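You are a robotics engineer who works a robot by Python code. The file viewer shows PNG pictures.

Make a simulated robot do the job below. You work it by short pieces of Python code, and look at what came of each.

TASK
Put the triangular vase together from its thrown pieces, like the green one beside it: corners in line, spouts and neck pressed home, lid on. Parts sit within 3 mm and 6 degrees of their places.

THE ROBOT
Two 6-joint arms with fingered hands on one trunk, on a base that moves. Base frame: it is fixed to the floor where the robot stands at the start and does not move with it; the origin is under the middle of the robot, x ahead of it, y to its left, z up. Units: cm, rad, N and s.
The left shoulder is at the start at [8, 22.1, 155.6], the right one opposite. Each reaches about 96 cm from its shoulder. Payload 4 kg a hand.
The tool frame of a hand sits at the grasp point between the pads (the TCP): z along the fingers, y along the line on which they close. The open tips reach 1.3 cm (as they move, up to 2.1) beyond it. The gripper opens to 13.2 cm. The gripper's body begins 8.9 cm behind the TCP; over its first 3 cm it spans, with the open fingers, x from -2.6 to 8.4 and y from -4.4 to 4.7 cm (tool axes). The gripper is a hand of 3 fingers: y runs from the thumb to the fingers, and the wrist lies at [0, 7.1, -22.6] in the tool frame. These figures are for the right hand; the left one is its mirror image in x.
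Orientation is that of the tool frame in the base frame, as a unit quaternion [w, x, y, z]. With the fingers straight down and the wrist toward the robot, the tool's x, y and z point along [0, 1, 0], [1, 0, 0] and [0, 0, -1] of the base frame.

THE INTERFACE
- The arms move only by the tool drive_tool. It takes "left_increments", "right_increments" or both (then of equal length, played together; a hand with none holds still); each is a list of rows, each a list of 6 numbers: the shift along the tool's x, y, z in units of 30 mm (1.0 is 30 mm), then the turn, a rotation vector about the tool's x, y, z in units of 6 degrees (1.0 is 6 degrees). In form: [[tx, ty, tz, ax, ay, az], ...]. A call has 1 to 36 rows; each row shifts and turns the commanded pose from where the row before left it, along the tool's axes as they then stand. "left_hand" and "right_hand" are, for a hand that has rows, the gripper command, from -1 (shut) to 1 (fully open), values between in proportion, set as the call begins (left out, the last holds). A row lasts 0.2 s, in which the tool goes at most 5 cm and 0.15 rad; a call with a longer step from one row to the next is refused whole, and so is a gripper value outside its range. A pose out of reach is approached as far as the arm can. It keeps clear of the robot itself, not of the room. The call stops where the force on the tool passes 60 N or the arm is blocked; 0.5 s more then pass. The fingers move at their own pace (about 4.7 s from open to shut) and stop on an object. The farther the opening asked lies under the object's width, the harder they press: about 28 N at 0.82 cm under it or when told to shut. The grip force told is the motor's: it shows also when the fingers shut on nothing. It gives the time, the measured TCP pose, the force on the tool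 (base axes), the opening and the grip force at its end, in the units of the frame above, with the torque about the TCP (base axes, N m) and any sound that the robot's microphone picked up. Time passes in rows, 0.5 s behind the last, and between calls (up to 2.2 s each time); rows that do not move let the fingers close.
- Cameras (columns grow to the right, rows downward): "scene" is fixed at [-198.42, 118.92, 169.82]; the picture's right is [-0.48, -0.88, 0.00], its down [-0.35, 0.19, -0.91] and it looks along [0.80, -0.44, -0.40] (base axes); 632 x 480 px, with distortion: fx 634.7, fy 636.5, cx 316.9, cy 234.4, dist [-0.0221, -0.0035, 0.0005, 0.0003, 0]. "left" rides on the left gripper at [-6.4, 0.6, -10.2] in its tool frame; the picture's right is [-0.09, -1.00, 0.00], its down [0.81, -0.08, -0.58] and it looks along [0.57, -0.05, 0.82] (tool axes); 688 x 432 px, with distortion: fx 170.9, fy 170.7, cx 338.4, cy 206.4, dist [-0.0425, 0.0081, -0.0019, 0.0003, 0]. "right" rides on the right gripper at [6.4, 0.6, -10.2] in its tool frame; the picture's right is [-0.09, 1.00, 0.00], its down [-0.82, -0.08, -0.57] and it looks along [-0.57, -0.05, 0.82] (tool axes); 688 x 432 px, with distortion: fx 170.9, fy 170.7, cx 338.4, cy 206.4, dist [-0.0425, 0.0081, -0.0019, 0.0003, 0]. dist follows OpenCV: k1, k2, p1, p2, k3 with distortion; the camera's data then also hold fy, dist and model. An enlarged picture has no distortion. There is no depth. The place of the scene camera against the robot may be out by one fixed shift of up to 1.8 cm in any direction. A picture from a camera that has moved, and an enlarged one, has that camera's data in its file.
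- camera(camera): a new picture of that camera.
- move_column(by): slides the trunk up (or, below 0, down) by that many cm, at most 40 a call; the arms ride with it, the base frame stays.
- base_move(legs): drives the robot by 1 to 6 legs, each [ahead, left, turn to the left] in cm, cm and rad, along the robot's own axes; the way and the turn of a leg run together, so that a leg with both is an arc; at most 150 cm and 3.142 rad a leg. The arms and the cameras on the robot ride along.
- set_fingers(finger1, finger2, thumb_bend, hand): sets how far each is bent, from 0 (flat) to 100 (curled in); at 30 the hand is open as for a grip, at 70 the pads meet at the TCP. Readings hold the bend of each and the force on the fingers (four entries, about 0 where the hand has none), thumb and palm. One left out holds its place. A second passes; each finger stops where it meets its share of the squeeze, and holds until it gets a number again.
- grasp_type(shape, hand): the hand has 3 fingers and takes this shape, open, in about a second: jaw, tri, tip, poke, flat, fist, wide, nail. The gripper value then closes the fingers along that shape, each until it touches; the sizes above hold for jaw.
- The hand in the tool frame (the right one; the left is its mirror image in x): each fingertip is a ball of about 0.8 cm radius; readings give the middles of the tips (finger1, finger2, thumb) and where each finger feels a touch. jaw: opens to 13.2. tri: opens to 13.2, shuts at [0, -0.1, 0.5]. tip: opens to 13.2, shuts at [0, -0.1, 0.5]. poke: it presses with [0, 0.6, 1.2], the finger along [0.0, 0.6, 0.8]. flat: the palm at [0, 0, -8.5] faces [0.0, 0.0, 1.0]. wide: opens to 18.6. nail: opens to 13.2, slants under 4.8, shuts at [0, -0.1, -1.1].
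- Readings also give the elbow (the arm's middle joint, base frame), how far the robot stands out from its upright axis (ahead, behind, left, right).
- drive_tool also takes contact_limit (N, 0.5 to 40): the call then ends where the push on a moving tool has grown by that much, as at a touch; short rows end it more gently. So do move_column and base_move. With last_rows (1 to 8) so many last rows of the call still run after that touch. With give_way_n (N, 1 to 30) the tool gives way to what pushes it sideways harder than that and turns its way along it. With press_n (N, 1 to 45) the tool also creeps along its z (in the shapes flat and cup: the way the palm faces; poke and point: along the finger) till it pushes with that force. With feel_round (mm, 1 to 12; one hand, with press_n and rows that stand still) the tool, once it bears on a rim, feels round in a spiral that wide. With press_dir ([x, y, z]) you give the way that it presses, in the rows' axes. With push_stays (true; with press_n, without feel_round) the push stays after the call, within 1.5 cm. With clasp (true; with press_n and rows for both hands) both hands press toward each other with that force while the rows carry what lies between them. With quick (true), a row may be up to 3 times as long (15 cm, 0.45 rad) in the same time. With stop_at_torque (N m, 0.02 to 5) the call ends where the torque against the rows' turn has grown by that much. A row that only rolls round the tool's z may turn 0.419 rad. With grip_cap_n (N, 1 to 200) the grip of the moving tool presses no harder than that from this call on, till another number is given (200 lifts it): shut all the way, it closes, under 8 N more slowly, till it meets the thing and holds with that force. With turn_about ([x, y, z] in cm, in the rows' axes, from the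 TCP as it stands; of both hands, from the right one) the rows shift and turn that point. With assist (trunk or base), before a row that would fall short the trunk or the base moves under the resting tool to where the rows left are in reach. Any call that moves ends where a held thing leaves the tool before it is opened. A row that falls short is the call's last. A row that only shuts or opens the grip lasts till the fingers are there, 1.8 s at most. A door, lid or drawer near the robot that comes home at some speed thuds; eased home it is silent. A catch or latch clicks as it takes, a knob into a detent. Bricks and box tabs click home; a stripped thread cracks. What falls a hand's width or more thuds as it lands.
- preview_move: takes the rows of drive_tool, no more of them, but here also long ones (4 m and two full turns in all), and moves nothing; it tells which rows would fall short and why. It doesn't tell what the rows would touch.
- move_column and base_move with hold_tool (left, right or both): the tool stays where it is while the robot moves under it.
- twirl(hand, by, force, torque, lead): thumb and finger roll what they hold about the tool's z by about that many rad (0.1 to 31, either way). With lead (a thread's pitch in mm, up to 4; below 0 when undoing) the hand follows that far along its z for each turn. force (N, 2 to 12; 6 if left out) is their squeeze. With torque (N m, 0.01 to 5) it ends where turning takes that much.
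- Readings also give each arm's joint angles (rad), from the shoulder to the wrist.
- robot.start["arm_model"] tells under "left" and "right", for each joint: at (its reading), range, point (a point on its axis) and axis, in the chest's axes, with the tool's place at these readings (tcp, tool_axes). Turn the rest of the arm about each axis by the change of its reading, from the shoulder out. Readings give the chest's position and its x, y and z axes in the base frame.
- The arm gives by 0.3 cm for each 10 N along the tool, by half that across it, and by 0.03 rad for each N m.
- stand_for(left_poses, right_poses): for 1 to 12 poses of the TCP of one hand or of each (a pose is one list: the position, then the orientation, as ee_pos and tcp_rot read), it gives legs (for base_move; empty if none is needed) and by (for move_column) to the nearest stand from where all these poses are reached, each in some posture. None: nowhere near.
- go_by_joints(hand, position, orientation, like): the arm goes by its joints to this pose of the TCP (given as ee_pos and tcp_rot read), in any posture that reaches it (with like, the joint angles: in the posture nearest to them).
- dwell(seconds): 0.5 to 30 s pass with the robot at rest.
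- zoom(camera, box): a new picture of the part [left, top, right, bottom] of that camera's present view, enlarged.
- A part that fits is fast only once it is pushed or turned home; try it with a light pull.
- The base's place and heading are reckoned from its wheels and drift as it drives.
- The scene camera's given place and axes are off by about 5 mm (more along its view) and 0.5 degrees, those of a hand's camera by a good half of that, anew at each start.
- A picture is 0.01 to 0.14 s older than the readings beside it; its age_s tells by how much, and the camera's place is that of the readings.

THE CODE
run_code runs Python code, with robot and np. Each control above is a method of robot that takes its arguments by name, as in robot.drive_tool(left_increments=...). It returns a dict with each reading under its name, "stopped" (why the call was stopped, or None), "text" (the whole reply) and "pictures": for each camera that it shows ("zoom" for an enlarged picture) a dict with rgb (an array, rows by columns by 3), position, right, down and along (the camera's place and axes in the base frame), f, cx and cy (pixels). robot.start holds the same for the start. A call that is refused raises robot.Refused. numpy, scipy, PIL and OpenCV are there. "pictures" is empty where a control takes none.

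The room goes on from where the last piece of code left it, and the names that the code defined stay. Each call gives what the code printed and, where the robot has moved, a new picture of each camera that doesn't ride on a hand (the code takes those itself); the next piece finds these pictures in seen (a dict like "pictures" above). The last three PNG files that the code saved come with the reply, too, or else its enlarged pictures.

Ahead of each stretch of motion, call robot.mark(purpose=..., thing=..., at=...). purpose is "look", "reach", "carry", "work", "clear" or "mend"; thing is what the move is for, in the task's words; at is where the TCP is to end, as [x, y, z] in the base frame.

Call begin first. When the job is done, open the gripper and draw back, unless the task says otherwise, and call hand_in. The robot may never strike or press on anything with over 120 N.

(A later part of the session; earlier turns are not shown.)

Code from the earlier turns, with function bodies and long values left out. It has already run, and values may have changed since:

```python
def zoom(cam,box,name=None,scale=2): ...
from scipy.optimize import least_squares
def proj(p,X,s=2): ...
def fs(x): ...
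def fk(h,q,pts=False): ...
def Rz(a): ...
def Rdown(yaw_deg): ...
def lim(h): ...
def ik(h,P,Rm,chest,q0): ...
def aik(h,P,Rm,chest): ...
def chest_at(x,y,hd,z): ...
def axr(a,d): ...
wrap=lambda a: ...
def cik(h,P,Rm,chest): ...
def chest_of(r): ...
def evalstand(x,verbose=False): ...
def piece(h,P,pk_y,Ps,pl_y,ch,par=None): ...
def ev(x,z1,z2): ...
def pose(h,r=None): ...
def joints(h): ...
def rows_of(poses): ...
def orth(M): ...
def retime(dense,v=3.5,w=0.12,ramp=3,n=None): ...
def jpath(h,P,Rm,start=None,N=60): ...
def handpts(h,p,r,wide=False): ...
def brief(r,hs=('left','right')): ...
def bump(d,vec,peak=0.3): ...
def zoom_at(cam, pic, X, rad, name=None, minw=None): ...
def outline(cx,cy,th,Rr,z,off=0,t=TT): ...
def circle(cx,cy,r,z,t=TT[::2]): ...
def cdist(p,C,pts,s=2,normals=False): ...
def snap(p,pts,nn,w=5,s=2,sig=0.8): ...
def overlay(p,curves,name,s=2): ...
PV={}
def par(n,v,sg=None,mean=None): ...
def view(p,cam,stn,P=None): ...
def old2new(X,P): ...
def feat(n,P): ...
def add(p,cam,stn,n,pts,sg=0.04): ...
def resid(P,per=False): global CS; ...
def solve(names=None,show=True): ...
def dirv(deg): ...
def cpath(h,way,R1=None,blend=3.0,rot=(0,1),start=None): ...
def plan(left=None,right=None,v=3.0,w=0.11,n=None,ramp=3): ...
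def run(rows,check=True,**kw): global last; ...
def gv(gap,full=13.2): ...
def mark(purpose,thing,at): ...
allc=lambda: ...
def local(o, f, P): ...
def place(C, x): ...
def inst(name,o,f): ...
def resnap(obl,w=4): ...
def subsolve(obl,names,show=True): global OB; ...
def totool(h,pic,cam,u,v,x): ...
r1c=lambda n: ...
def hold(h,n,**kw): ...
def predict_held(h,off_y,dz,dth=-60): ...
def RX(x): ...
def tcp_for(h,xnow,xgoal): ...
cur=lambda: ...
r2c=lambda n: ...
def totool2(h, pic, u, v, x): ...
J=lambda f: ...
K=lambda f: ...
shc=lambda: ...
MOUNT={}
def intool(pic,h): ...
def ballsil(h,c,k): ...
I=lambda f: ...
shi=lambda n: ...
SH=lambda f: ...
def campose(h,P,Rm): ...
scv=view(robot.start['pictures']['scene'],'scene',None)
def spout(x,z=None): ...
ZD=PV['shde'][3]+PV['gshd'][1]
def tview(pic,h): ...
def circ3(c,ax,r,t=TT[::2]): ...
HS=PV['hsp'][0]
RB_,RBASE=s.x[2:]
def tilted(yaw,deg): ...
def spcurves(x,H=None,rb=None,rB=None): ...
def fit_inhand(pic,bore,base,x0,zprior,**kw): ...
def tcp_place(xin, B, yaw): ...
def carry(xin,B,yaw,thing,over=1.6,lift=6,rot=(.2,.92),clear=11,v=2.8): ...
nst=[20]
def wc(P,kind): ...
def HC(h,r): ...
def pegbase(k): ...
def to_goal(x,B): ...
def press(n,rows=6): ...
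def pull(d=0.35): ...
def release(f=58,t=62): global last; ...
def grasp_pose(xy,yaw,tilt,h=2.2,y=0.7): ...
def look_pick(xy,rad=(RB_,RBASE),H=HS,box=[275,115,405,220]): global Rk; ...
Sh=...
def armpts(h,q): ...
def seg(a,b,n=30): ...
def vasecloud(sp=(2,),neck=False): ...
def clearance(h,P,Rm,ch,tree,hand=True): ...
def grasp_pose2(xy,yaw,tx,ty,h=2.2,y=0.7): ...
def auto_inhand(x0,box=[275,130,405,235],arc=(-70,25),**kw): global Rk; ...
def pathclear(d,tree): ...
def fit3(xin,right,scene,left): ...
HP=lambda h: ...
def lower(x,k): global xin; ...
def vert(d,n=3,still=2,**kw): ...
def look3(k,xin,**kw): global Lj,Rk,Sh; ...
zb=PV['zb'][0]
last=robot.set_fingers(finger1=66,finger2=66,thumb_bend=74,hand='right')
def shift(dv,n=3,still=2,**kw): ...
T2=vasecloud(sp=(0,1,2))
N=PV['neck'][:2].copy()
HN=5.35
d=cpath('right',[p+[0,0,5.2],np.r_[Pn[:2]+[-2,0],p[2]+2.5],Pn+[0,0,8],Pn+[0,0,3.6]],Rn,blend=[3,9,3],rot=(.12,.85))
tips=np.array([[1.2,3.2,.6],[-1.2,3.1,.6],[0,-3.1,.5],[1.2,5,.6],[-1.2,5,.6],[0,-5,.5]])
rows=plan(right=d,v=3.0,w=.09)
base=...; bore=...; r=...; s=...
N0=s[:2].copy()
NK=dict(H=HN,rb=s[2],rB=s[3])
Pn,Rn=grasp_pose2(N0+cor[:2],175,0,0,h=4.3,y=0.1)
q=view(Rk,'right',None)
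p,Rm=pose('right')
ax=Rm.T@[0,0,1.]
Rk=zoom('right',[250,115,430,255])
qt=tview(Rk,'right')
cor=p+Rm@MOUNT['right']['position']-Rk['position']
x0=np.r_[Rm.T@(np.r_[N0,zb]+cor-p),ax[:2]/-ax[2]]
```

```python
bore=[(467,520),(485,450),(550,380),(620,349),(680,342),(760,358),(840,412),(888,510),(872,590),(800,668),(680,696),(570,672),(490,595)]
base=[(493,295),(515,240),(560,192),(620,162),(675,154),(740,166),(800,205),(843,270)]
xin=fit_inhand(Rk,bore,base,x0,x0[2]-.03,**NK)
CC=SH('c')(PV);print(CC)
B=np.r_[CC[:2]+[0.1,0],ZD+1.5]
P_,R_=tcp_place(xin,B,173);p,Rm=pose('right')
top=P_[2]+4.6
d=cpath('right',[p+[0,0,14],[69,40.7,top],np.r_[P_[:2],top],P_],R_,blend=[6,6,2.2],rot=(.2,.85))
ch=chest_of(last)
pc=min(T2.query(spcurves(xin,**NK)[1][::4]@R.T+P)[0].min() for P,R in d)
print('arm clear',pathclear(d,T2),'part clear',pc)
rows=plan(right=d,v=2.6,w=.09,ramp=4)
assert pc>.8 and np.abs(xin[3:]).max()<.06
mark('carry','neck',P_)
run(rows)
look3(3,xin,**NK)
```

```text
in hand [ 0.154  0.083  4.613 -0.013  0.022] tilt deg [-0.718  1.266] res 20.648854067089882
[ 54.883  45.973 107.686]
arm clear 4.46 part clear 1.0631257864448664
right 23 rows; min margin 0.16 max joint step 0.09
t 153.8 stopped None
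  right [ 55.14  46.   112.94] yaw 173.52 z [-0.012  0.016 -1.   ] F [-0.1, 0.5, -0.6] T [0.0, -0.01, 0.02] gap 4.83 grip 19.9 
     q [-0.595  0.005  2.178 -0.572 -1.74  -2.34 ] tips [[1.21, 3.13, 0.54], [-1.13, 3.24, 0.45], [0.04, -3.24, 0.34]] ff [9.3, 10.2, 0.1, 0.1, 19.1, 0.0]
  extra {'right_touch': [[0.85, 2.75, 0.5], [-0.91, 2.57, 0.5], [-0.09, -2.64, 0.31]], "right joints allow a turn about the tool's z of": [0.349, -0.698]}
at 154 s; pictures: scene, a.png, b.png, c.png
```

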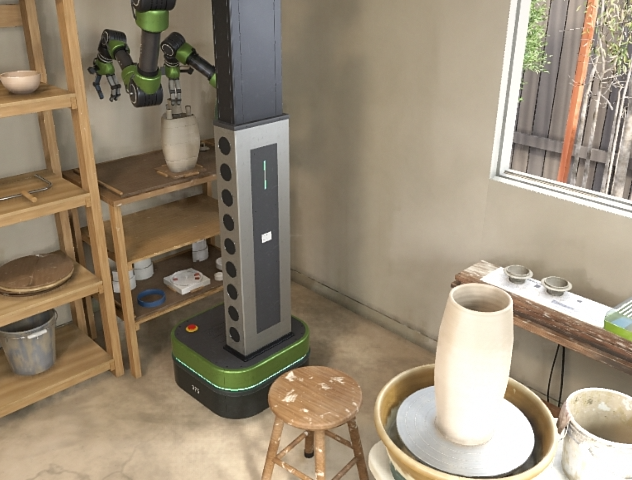

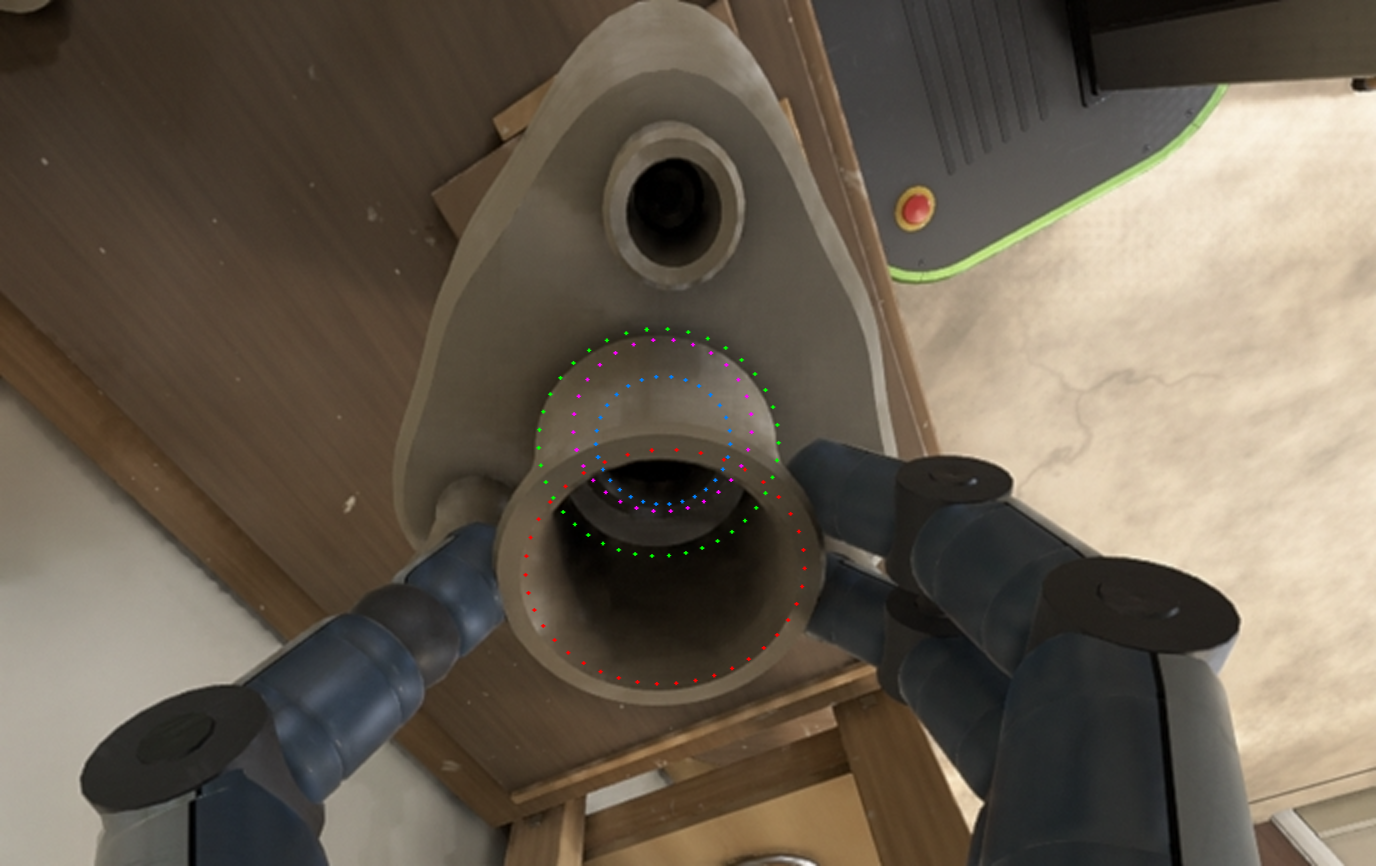

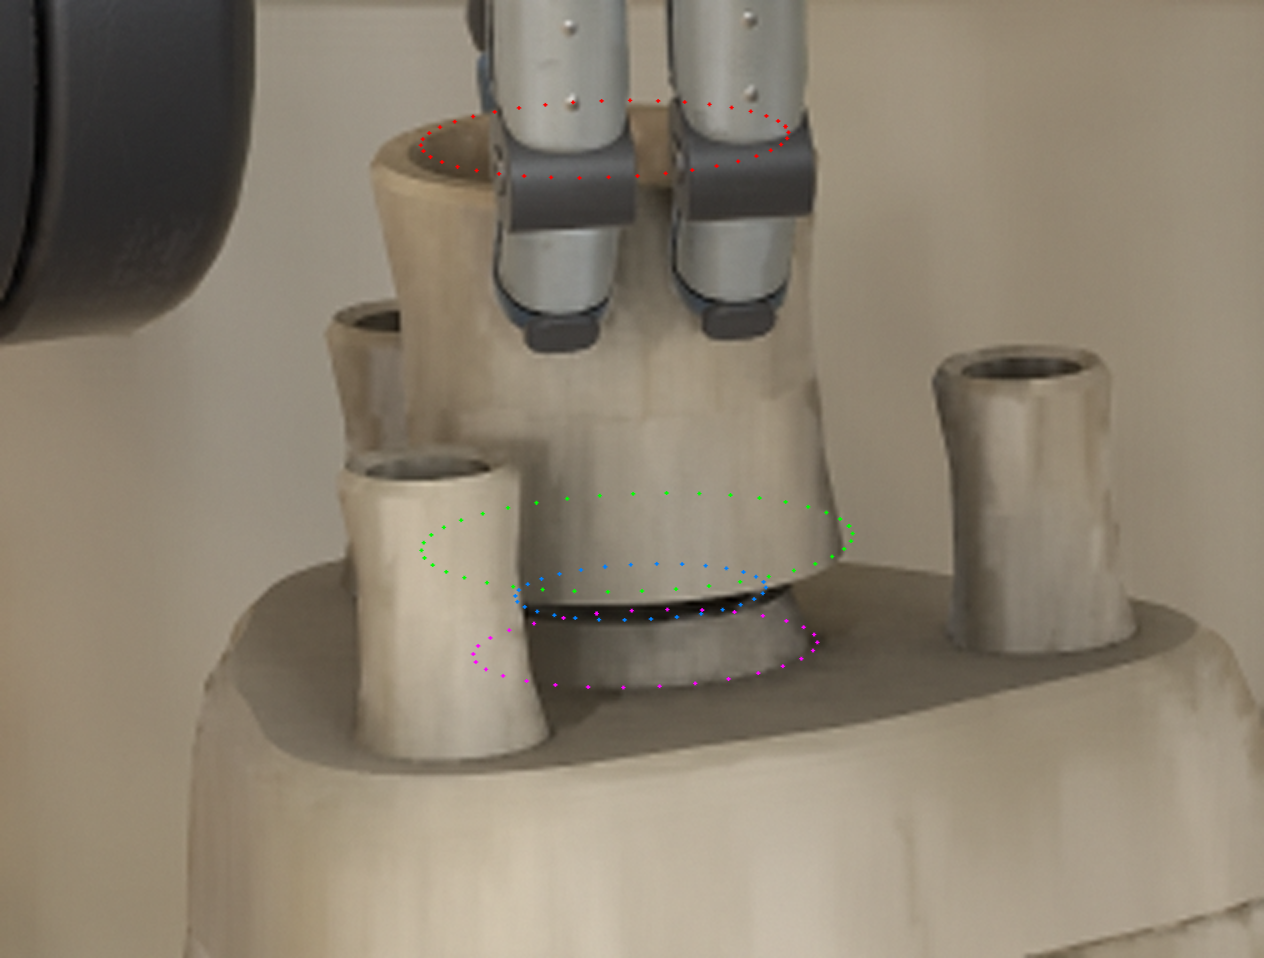

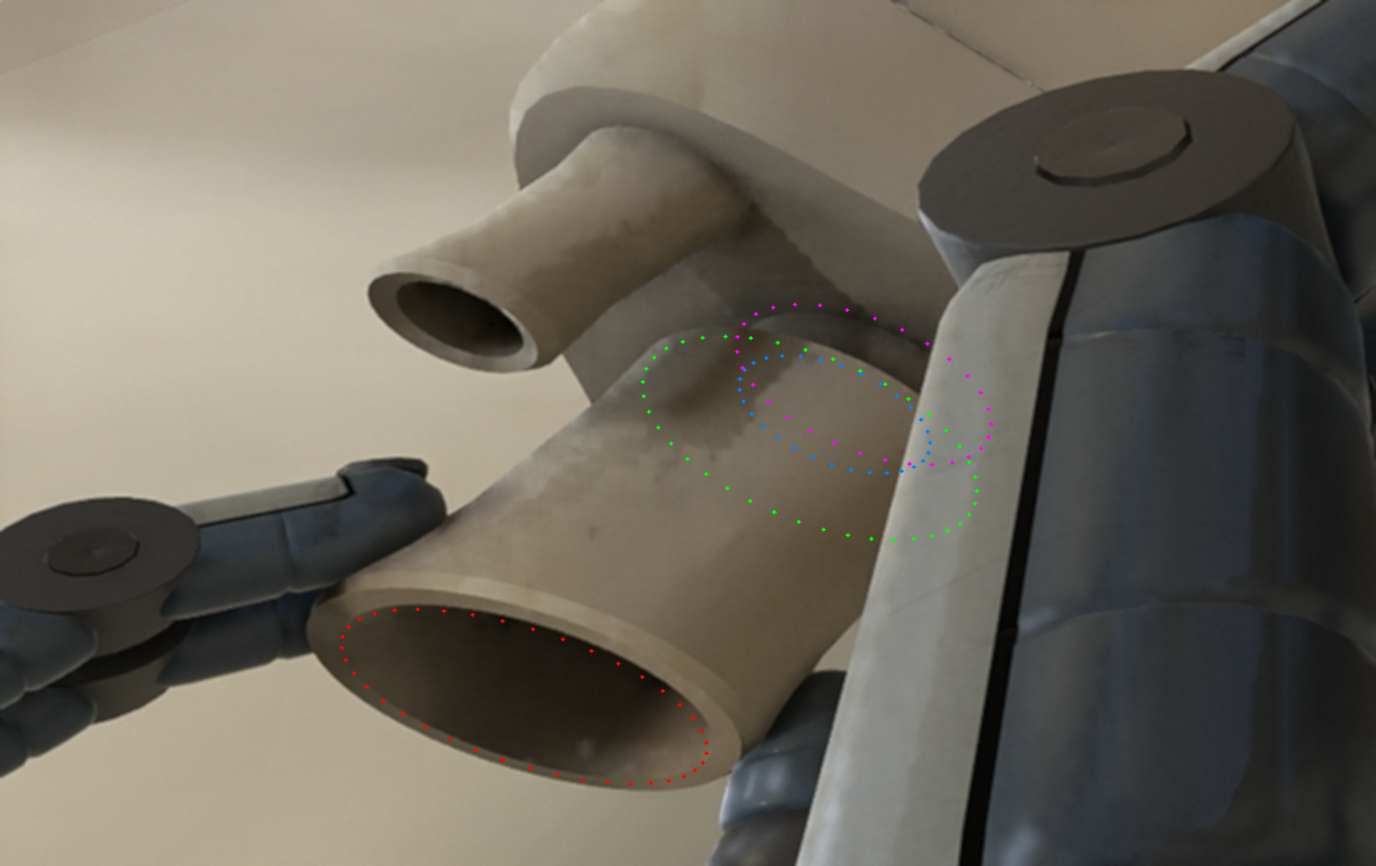

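```python
NB=HC(HN,NK['rb']);NBASE=HC(0,NK['rB'])
SPB=lambda k:(lambda P: circle(*SH('p%d'%k)(P)[:2],RB_,ZD+HS))
x,sr=fit3(xin,
 right=[(NB,[(521,575),(535,525),(580,480),(660,460),(720,470),(775,510),(802,575),(785,630),(730,677),(660,690),(590,675),(540,632)]),
        (NBASE,[(537,430),(553,388),(595,350),(655,335),(710,347),(752,380),(774,425)]),
        (SH('top'),[(670,69),(620,82),(560,132),(500,230),(450,315),(425,390),(406,460),(720,85),(770,138),(820,245),(860,325),(876,410)]),
        (SPB(1),[(673,158),(640,174),(627,212),(640,252),(675,268),(708,250),(722,212),(707,173)])],
 scene=[(SPB(1),[(961,370),(1022,358),(1083,366),(1022,379),(985,361),(1060,376)]),(SPB(0),[(366,469),(428,457),(490,466),(428,480),(390,477),(465,459)]),
        (SH('top'),[(1197,629),(1170,610),(1150,658),(1000,692),(800,735),(600,762),(420,773),(300,755)]),
        (NBASE,[(540,604),(600,605),(660,603),(720,597),(780,586),(825,570),(842,552)]),
        (NB,[(408,154),(425,137),(470,122),(425,170),(470,181),(650,183),(650,108)])],
 left=[(NB,[(337,637),(352,613),(410,603),(500,614),(600,646),(680,700),(708,745),(690,772),(630,781),(540,770),(440,734),(365,685)]),
       (SPB(0),[(398,293),(412,279),(460,284),(510,320),(523,346),(500,357),(445,343),(408,314)]),
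       (SH('top'),[(575,377),(517,150),(545,98),(600,87),(700,112),(850,185)]),
       (NBASE,[(660,340),(700,329),(760,331),(820,345),(880,371),(910,389)])])
print('base - collar',x[:3]-np.r_[CC[:2],ZD],'tilt',np.degrees(x[3:]))
overlay(view(Rk,'right',sr),[NB(PV)[::3],NBASE(PV)[::3],SPB(1)(PV)[::4],SH('top')(PV)[::2],SH('cin')(PV)[::3]],'a.png')
overlay(view(Sh,'scene','n%d'%(nst[0]+2)),[NB(PV)[::3],NBASE(PV)[::3],SPB(1)(PV)[::4],SH('top')(PV)[::2],SH('cin')(PV)[::3]],'b.png')
```

```text
held [54.8826, 45.9955, 108.2363, -0.0085, 0.0179] +- [0.012 0.011 0.012 0.003 0.003]
n31 [0.0165, 0.0002, -0.002, 0.19, 0.1082, 0.1262] +- [0.002 0.002 0.002 0.029 0.031 0.023]
n32 [-0.0, -0.0035, -0.0027, -0.0371, -0.1078, 0.1492] +- [0.003 0.003 0.003 0.082 0.093 0.083]
n33 [0.0, 0.0, -0.0, 0.0065, -0.0269, 0.0912] +- [0.    0.    0.    0.027 0.021 0.106]
rms [0.035, 0.013, 0.025, 0.013, 0.026, 0.022, 0.021, 0.042, 0.039, 0.033, 0.012, 0.042, 0.084]
vs kinematic [-0.103  0.064 -0.09   0.     0.019]
base - collar [0.    0.023 1.307] tilt [-0.487  1.024]
at 154 s; pictures: a.png, b.png
```

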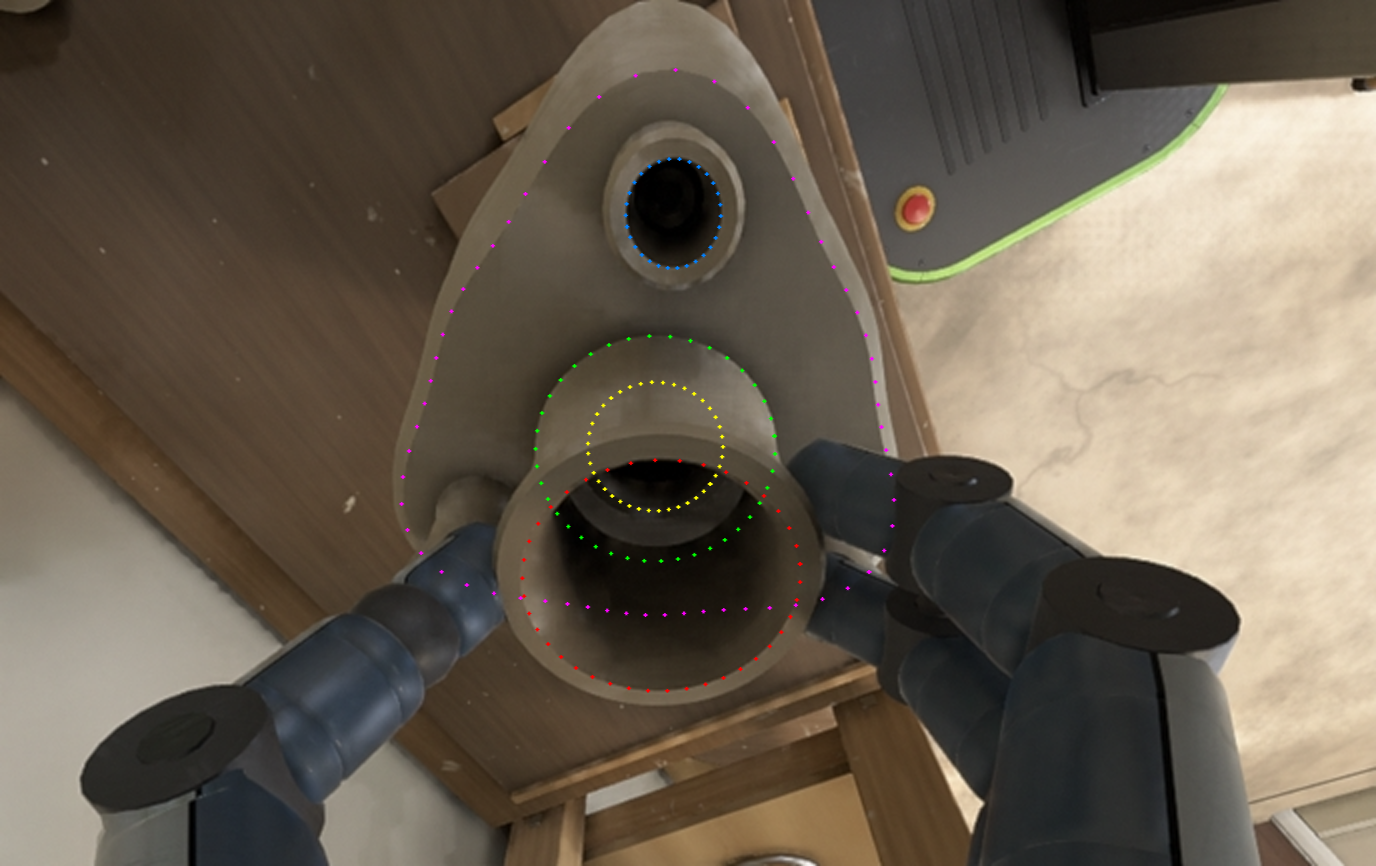

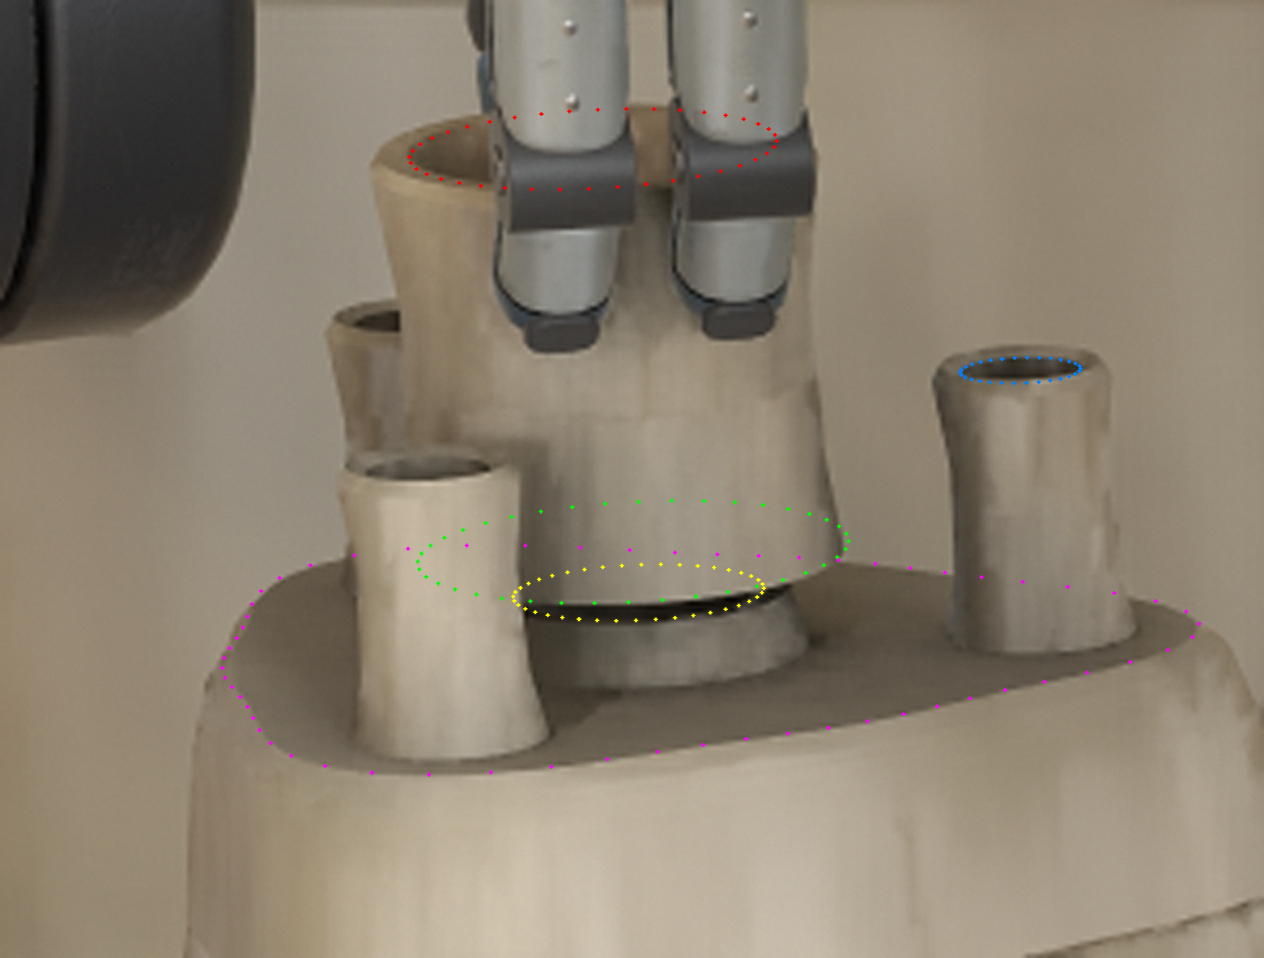

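```python
P_,R_=to_goal(x,np.r_[CC[:2],ZD+0.95]);p,Rm=pose('right');ax=Rm.T@np.array([x[3],x[4],1.]);xin=np.r_[Rm.T@(x[:3]-p),ax[:2]/-ax[2]]
mark('carry','neck',P_-[0,0,.95])
run(plan(right=cpath('right',[P_,P_+[0,0,-1.0]],R_,rot=(0,.35),blend=.15),n=7,ramp=1),contact_limit=5);print('above seat',last['right_ee_pos'][2]-(P_[2]-.95))
zseat=P_[2]-.95
look3(3,xin,**NK)
```

```text
right 7 rows; min margin 0.27 max joint step 0.01
t 155.5 stopped None
  right [ 55.13  45.85 111.67] yaw 173.38 z [-0.022  0.034 -0.999] F [0.3, -0.9, 4.1] T [-0.03, -0.08, 0.05] gap 4.83 grip 20.4 
     q [-0.579 -0.019  2.164 -0.546 -1.7   -2.316] tips [[1.21, 3.13, 0.54], [-1.13, 3.24, 0.45], [0.04, -3.24, 0.34]] ff [9.5, 10.2, 0.0, 0.1, 19.6, 0.1]
  extra {'right_touch': [[0.88, 2.71, 0.54], [-0.99, 2.67, 0.48], [0.05, -2.53, 0.31]], "right joints allow a turn about the tool's z of": [0.524, -0.698], 'heard': 'snap'}
above seat 0.04046195181076939
at 156 s; pictures: scene, a.png, b.png, c.png
```

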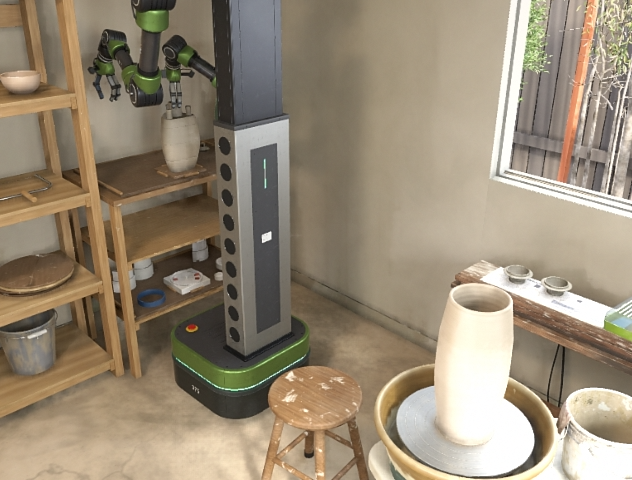

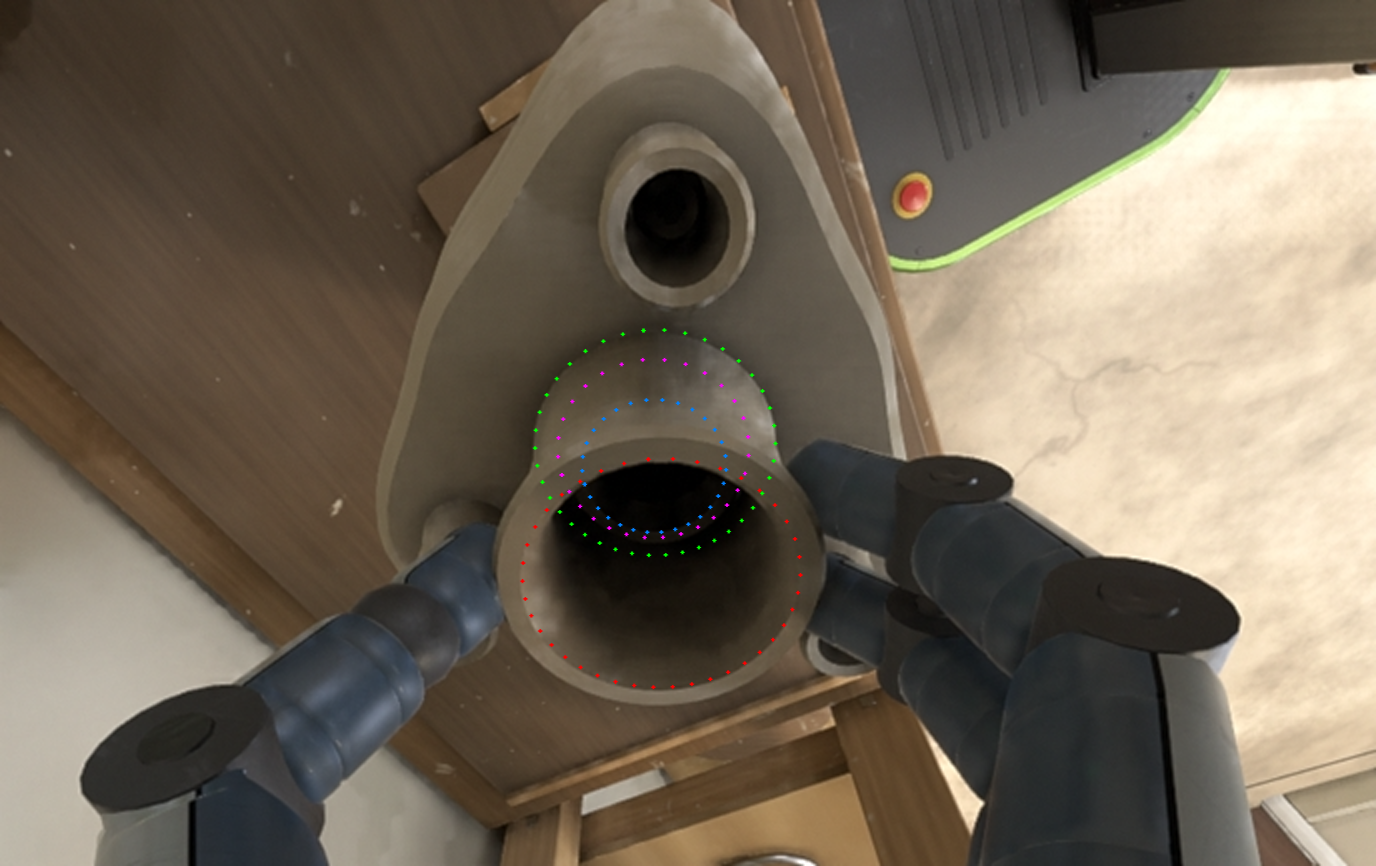

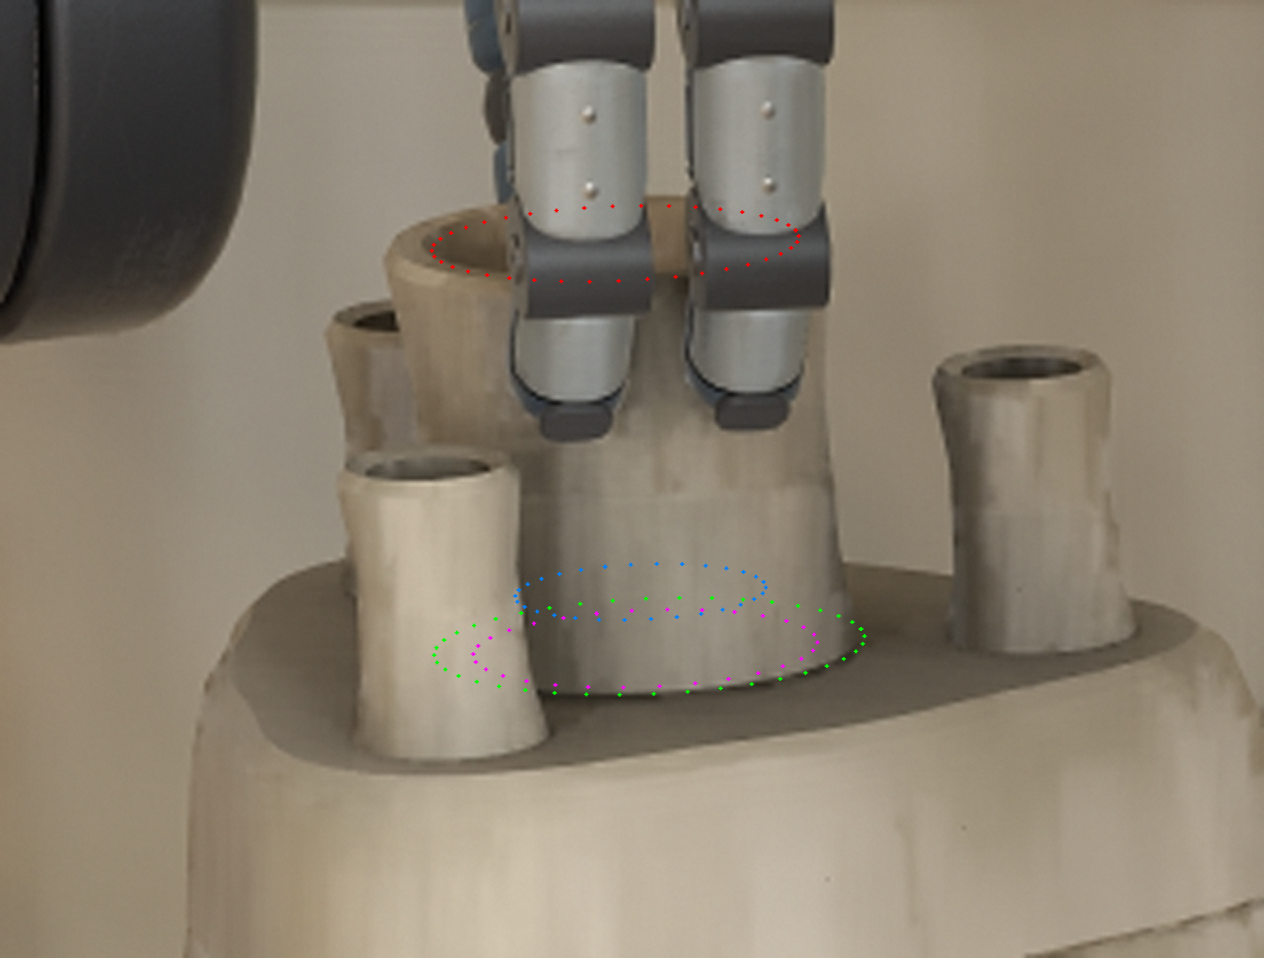

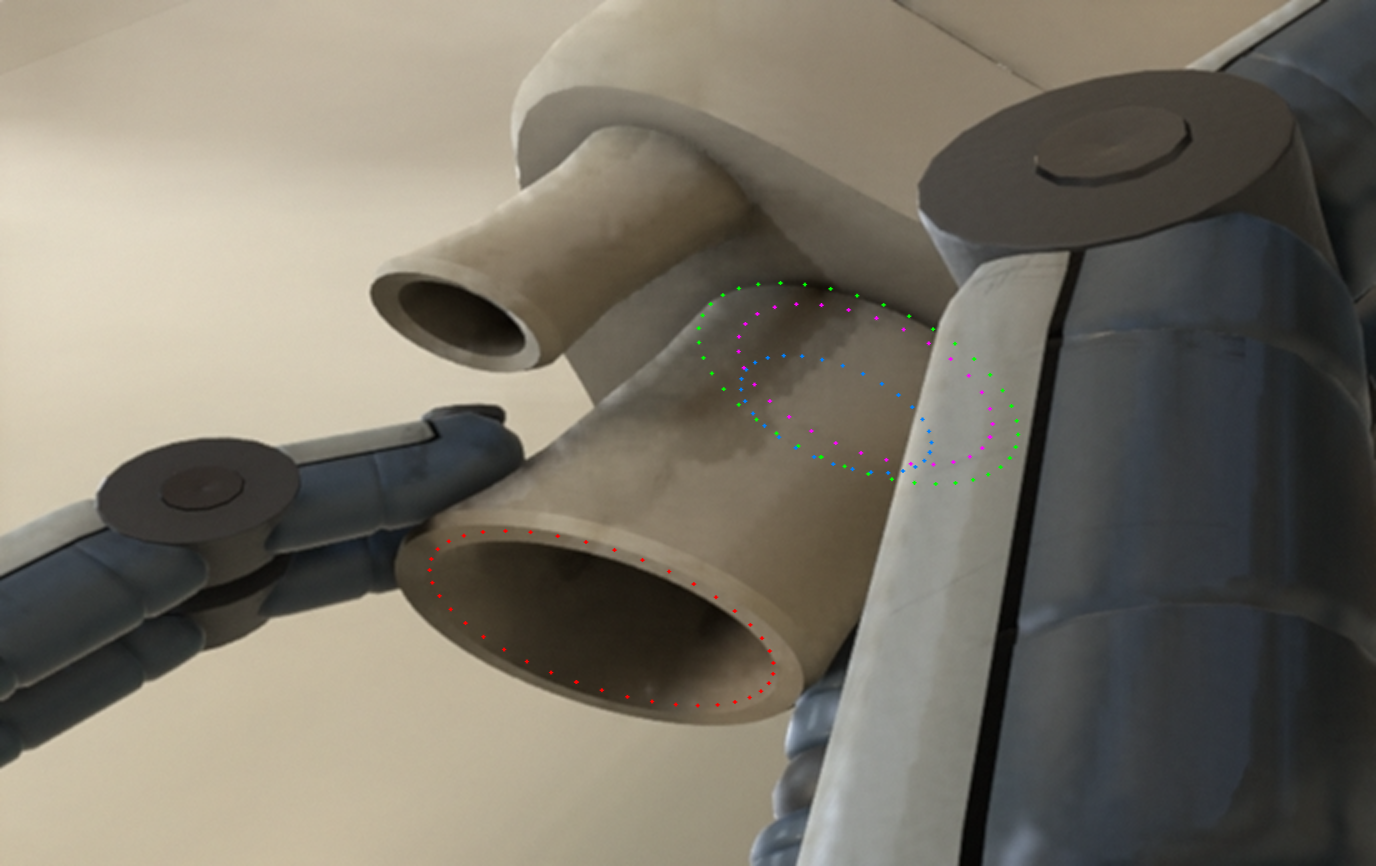

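```python
p,Rm=pose('right');mark('work','neck',p+[0,0,-.1])
_=shift([0,0,-0.45])
u=proj(scv,CC+[0,0,1.5],1)[0];w=20
Sh=zoom('scene',[u[0]-w,u[1]-.75*w,u[0]+w,u[1]+.75*w]);overlay(view(Sh,'scene','n33'),[circle(*CC[:2],NK['rB'],ZD)[::4],circle(*CC[:2],NK['rb'],ZD+HN)[::4]],'b.png')
```

```text
t 156.8 stopped None
  right [ 55.17  45.87 111.62] yaw 173.54 z [-0.021  0.035 -0.999] F [-2.9, -0.9, 10.7] T [-0.02, -0.01, 0.05] gap 4.84 grip 20.3 
     q [-0.579 -0.019  2.161 -0.546 -1.693 -2.314] tips [[1.21, 3.13, 0.54], [-1.13, 3.24, 0.45], [0.04, -3.24, 0.34]] ff [10.5, 11.4, 0.1, 0.0, 19.4, 0.0]
  extra {'left_mean force': [-0.25, -0.18, -0.02], 'right_mean force': [-1.6, -2.86, 10.52], 'right_touch': [[0.94, 2.75, 0.49], [-0.94, 2.78, 0.55], [0.07, -2.57, 0.3]], "right joints allow a turn about the tool's z of": [0.524, -0.698]}
at 157 s; pictures: scene, b.png
```

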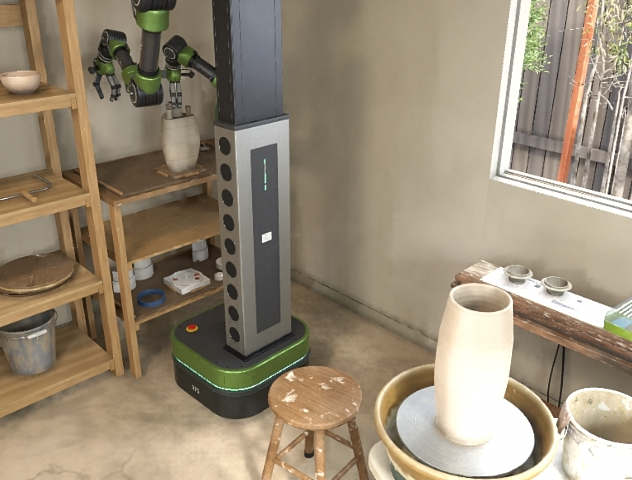

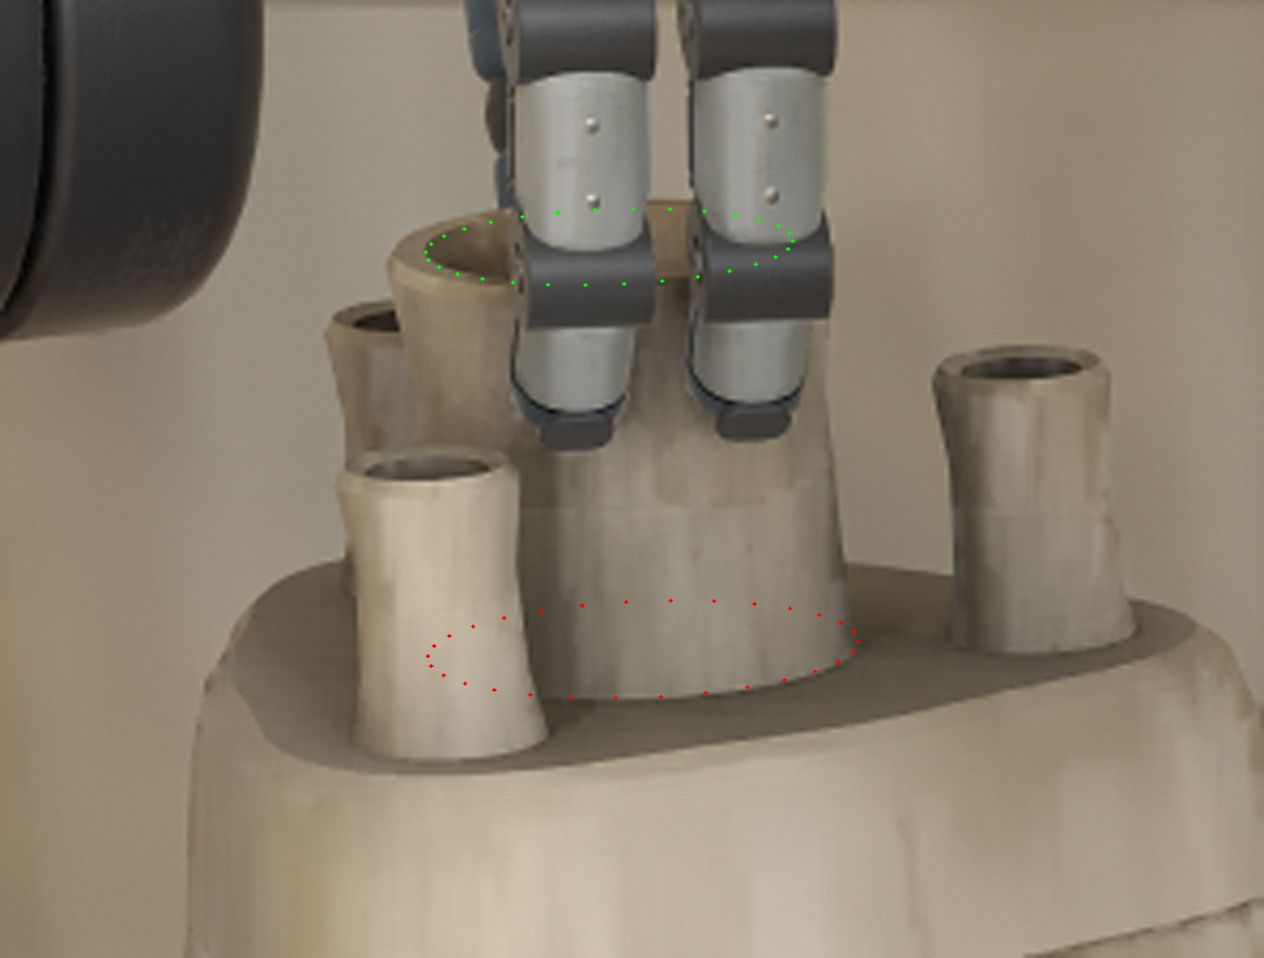

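```python
p,Rm=pose('right');mark('work','neck',p+[0,0,.15])
_=shift([0,0,0.78],still=3)
u=proj(scv,CC,1)[0];w=26
_=zoom('scene',[u[0]-w,u[1]-.6*w,u[0]+w,u[1]+.9*w],'b.png')
```

```text
t 158.0 stopped None
  right [ 55.2   45.89 111.72] yaw 173.37 z [-0.021  0.032 -0.999] F [0.9, -1.5, -4.7] T [-0.05, -0.02, 0.06] gap 4.8 grip 19.8 
     q [-0.583 -0.016  2.166 -0.548 -1.703 -2.318] tips [[1.21, 3.13, 0.54], [-1.13, 3.24, 0.45], [0.04, -3.24, 0.34]] ff [9.3, 9.9, 0.1, 0.0, 19.3, 0.0]
  extra {'left_mean force': [0.15, 0.01, -0.08], 'right_mean force': [-0.19, -0.74, -3.76], 'right_touch': [[0.86, 2.65, 0.47], [-1.02, 2.73, 0.43], [0.11, -2.57, 0.38]], "right joints allow a turn about the tool's z of": [0.524, -0.698]}
at 158 s; pictures: scene, b.png
```

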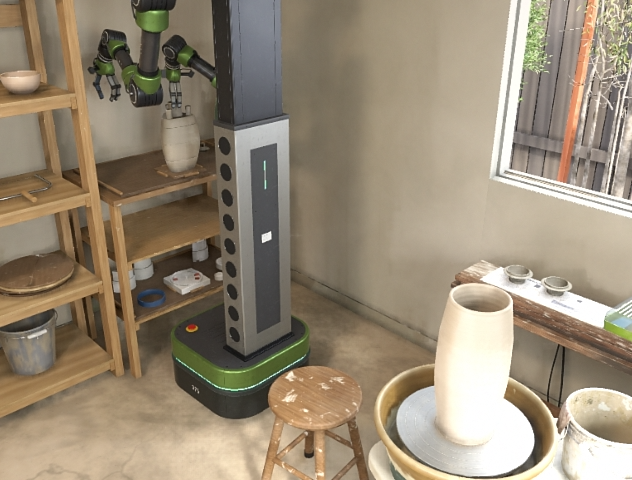

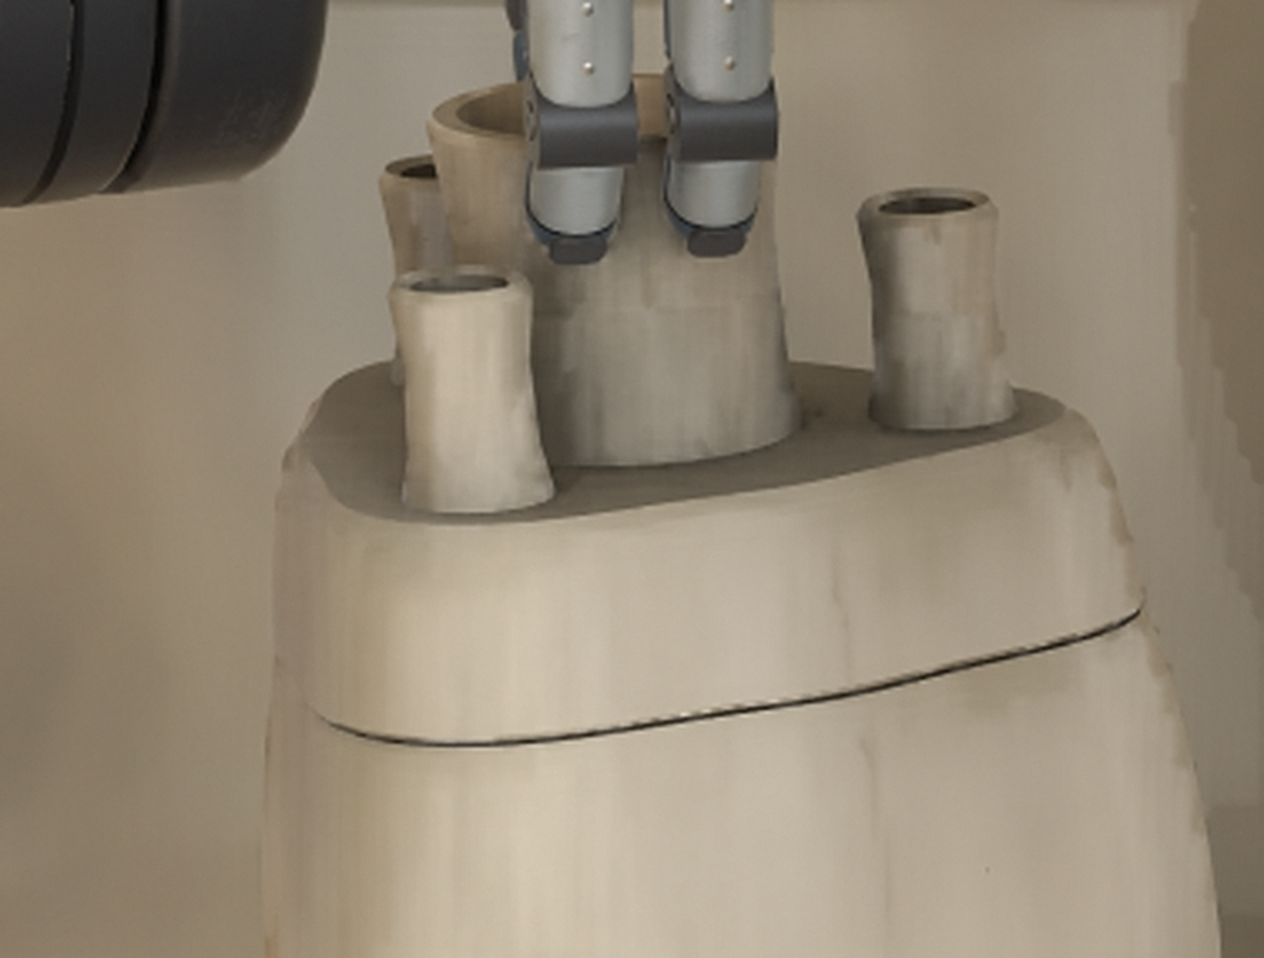

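```python
p,Rm=pose('right');mark('clear','neck',p+[0,0,4])
_=shift([0,0,-0.17],n=1,still=3,right_hand=gv(6.4,18.6))
print(PV['lid'])
L=PV['lid'][:2].copy()
u=proj(scv,np.r_[L,zb+2],1)[0];w=11
Sl=zoom('scene',[u[0]-w,u[1]-.75*w,u[0]+w,u[1]+.75*w]);overlay(view(Sl,'scene',None),[circle(*L,2.95,zb+1.06)[::4],circle(*L,1.1,zb+3.26)[::4]],'a.png')
u=proj(scv,CC,1)[0];w=26
_=zoom('scene',[u[0]-w,u[1]-.6*w,u[0]+w,u[1]+.9*w],'b.png')
```

```text
t 159.3 stopped None
  right [ 55.16  45.89 111.68] yaw 173.38 z [-0.025  0.034 -0.999] F [0.0, -0.4, -0.3] T [0.03, 0.0, -0.02] gap 6.38 grip 0.0 
     q [-0.581 -0.017  2.164 -0.546 -1.702 -2.316] tips [[1.22, 4.02, 0.52], [-1.24, 4.02, 0.48], [0.0, -4.05, 0.37]] ff [0.1, 0.1, 0.0, 0.0, 0.0, 0.0]
  extra {'left_mean force': [-0.1, 0.11, 0.01], 'right_mean force': [0.04, -0.06, -0.15], "right joints allow a turn about the tool's z of": [0.524, -0.698]}
[78.749 27.725]
at 159 s; pictures: scene, a.png, b.png
```

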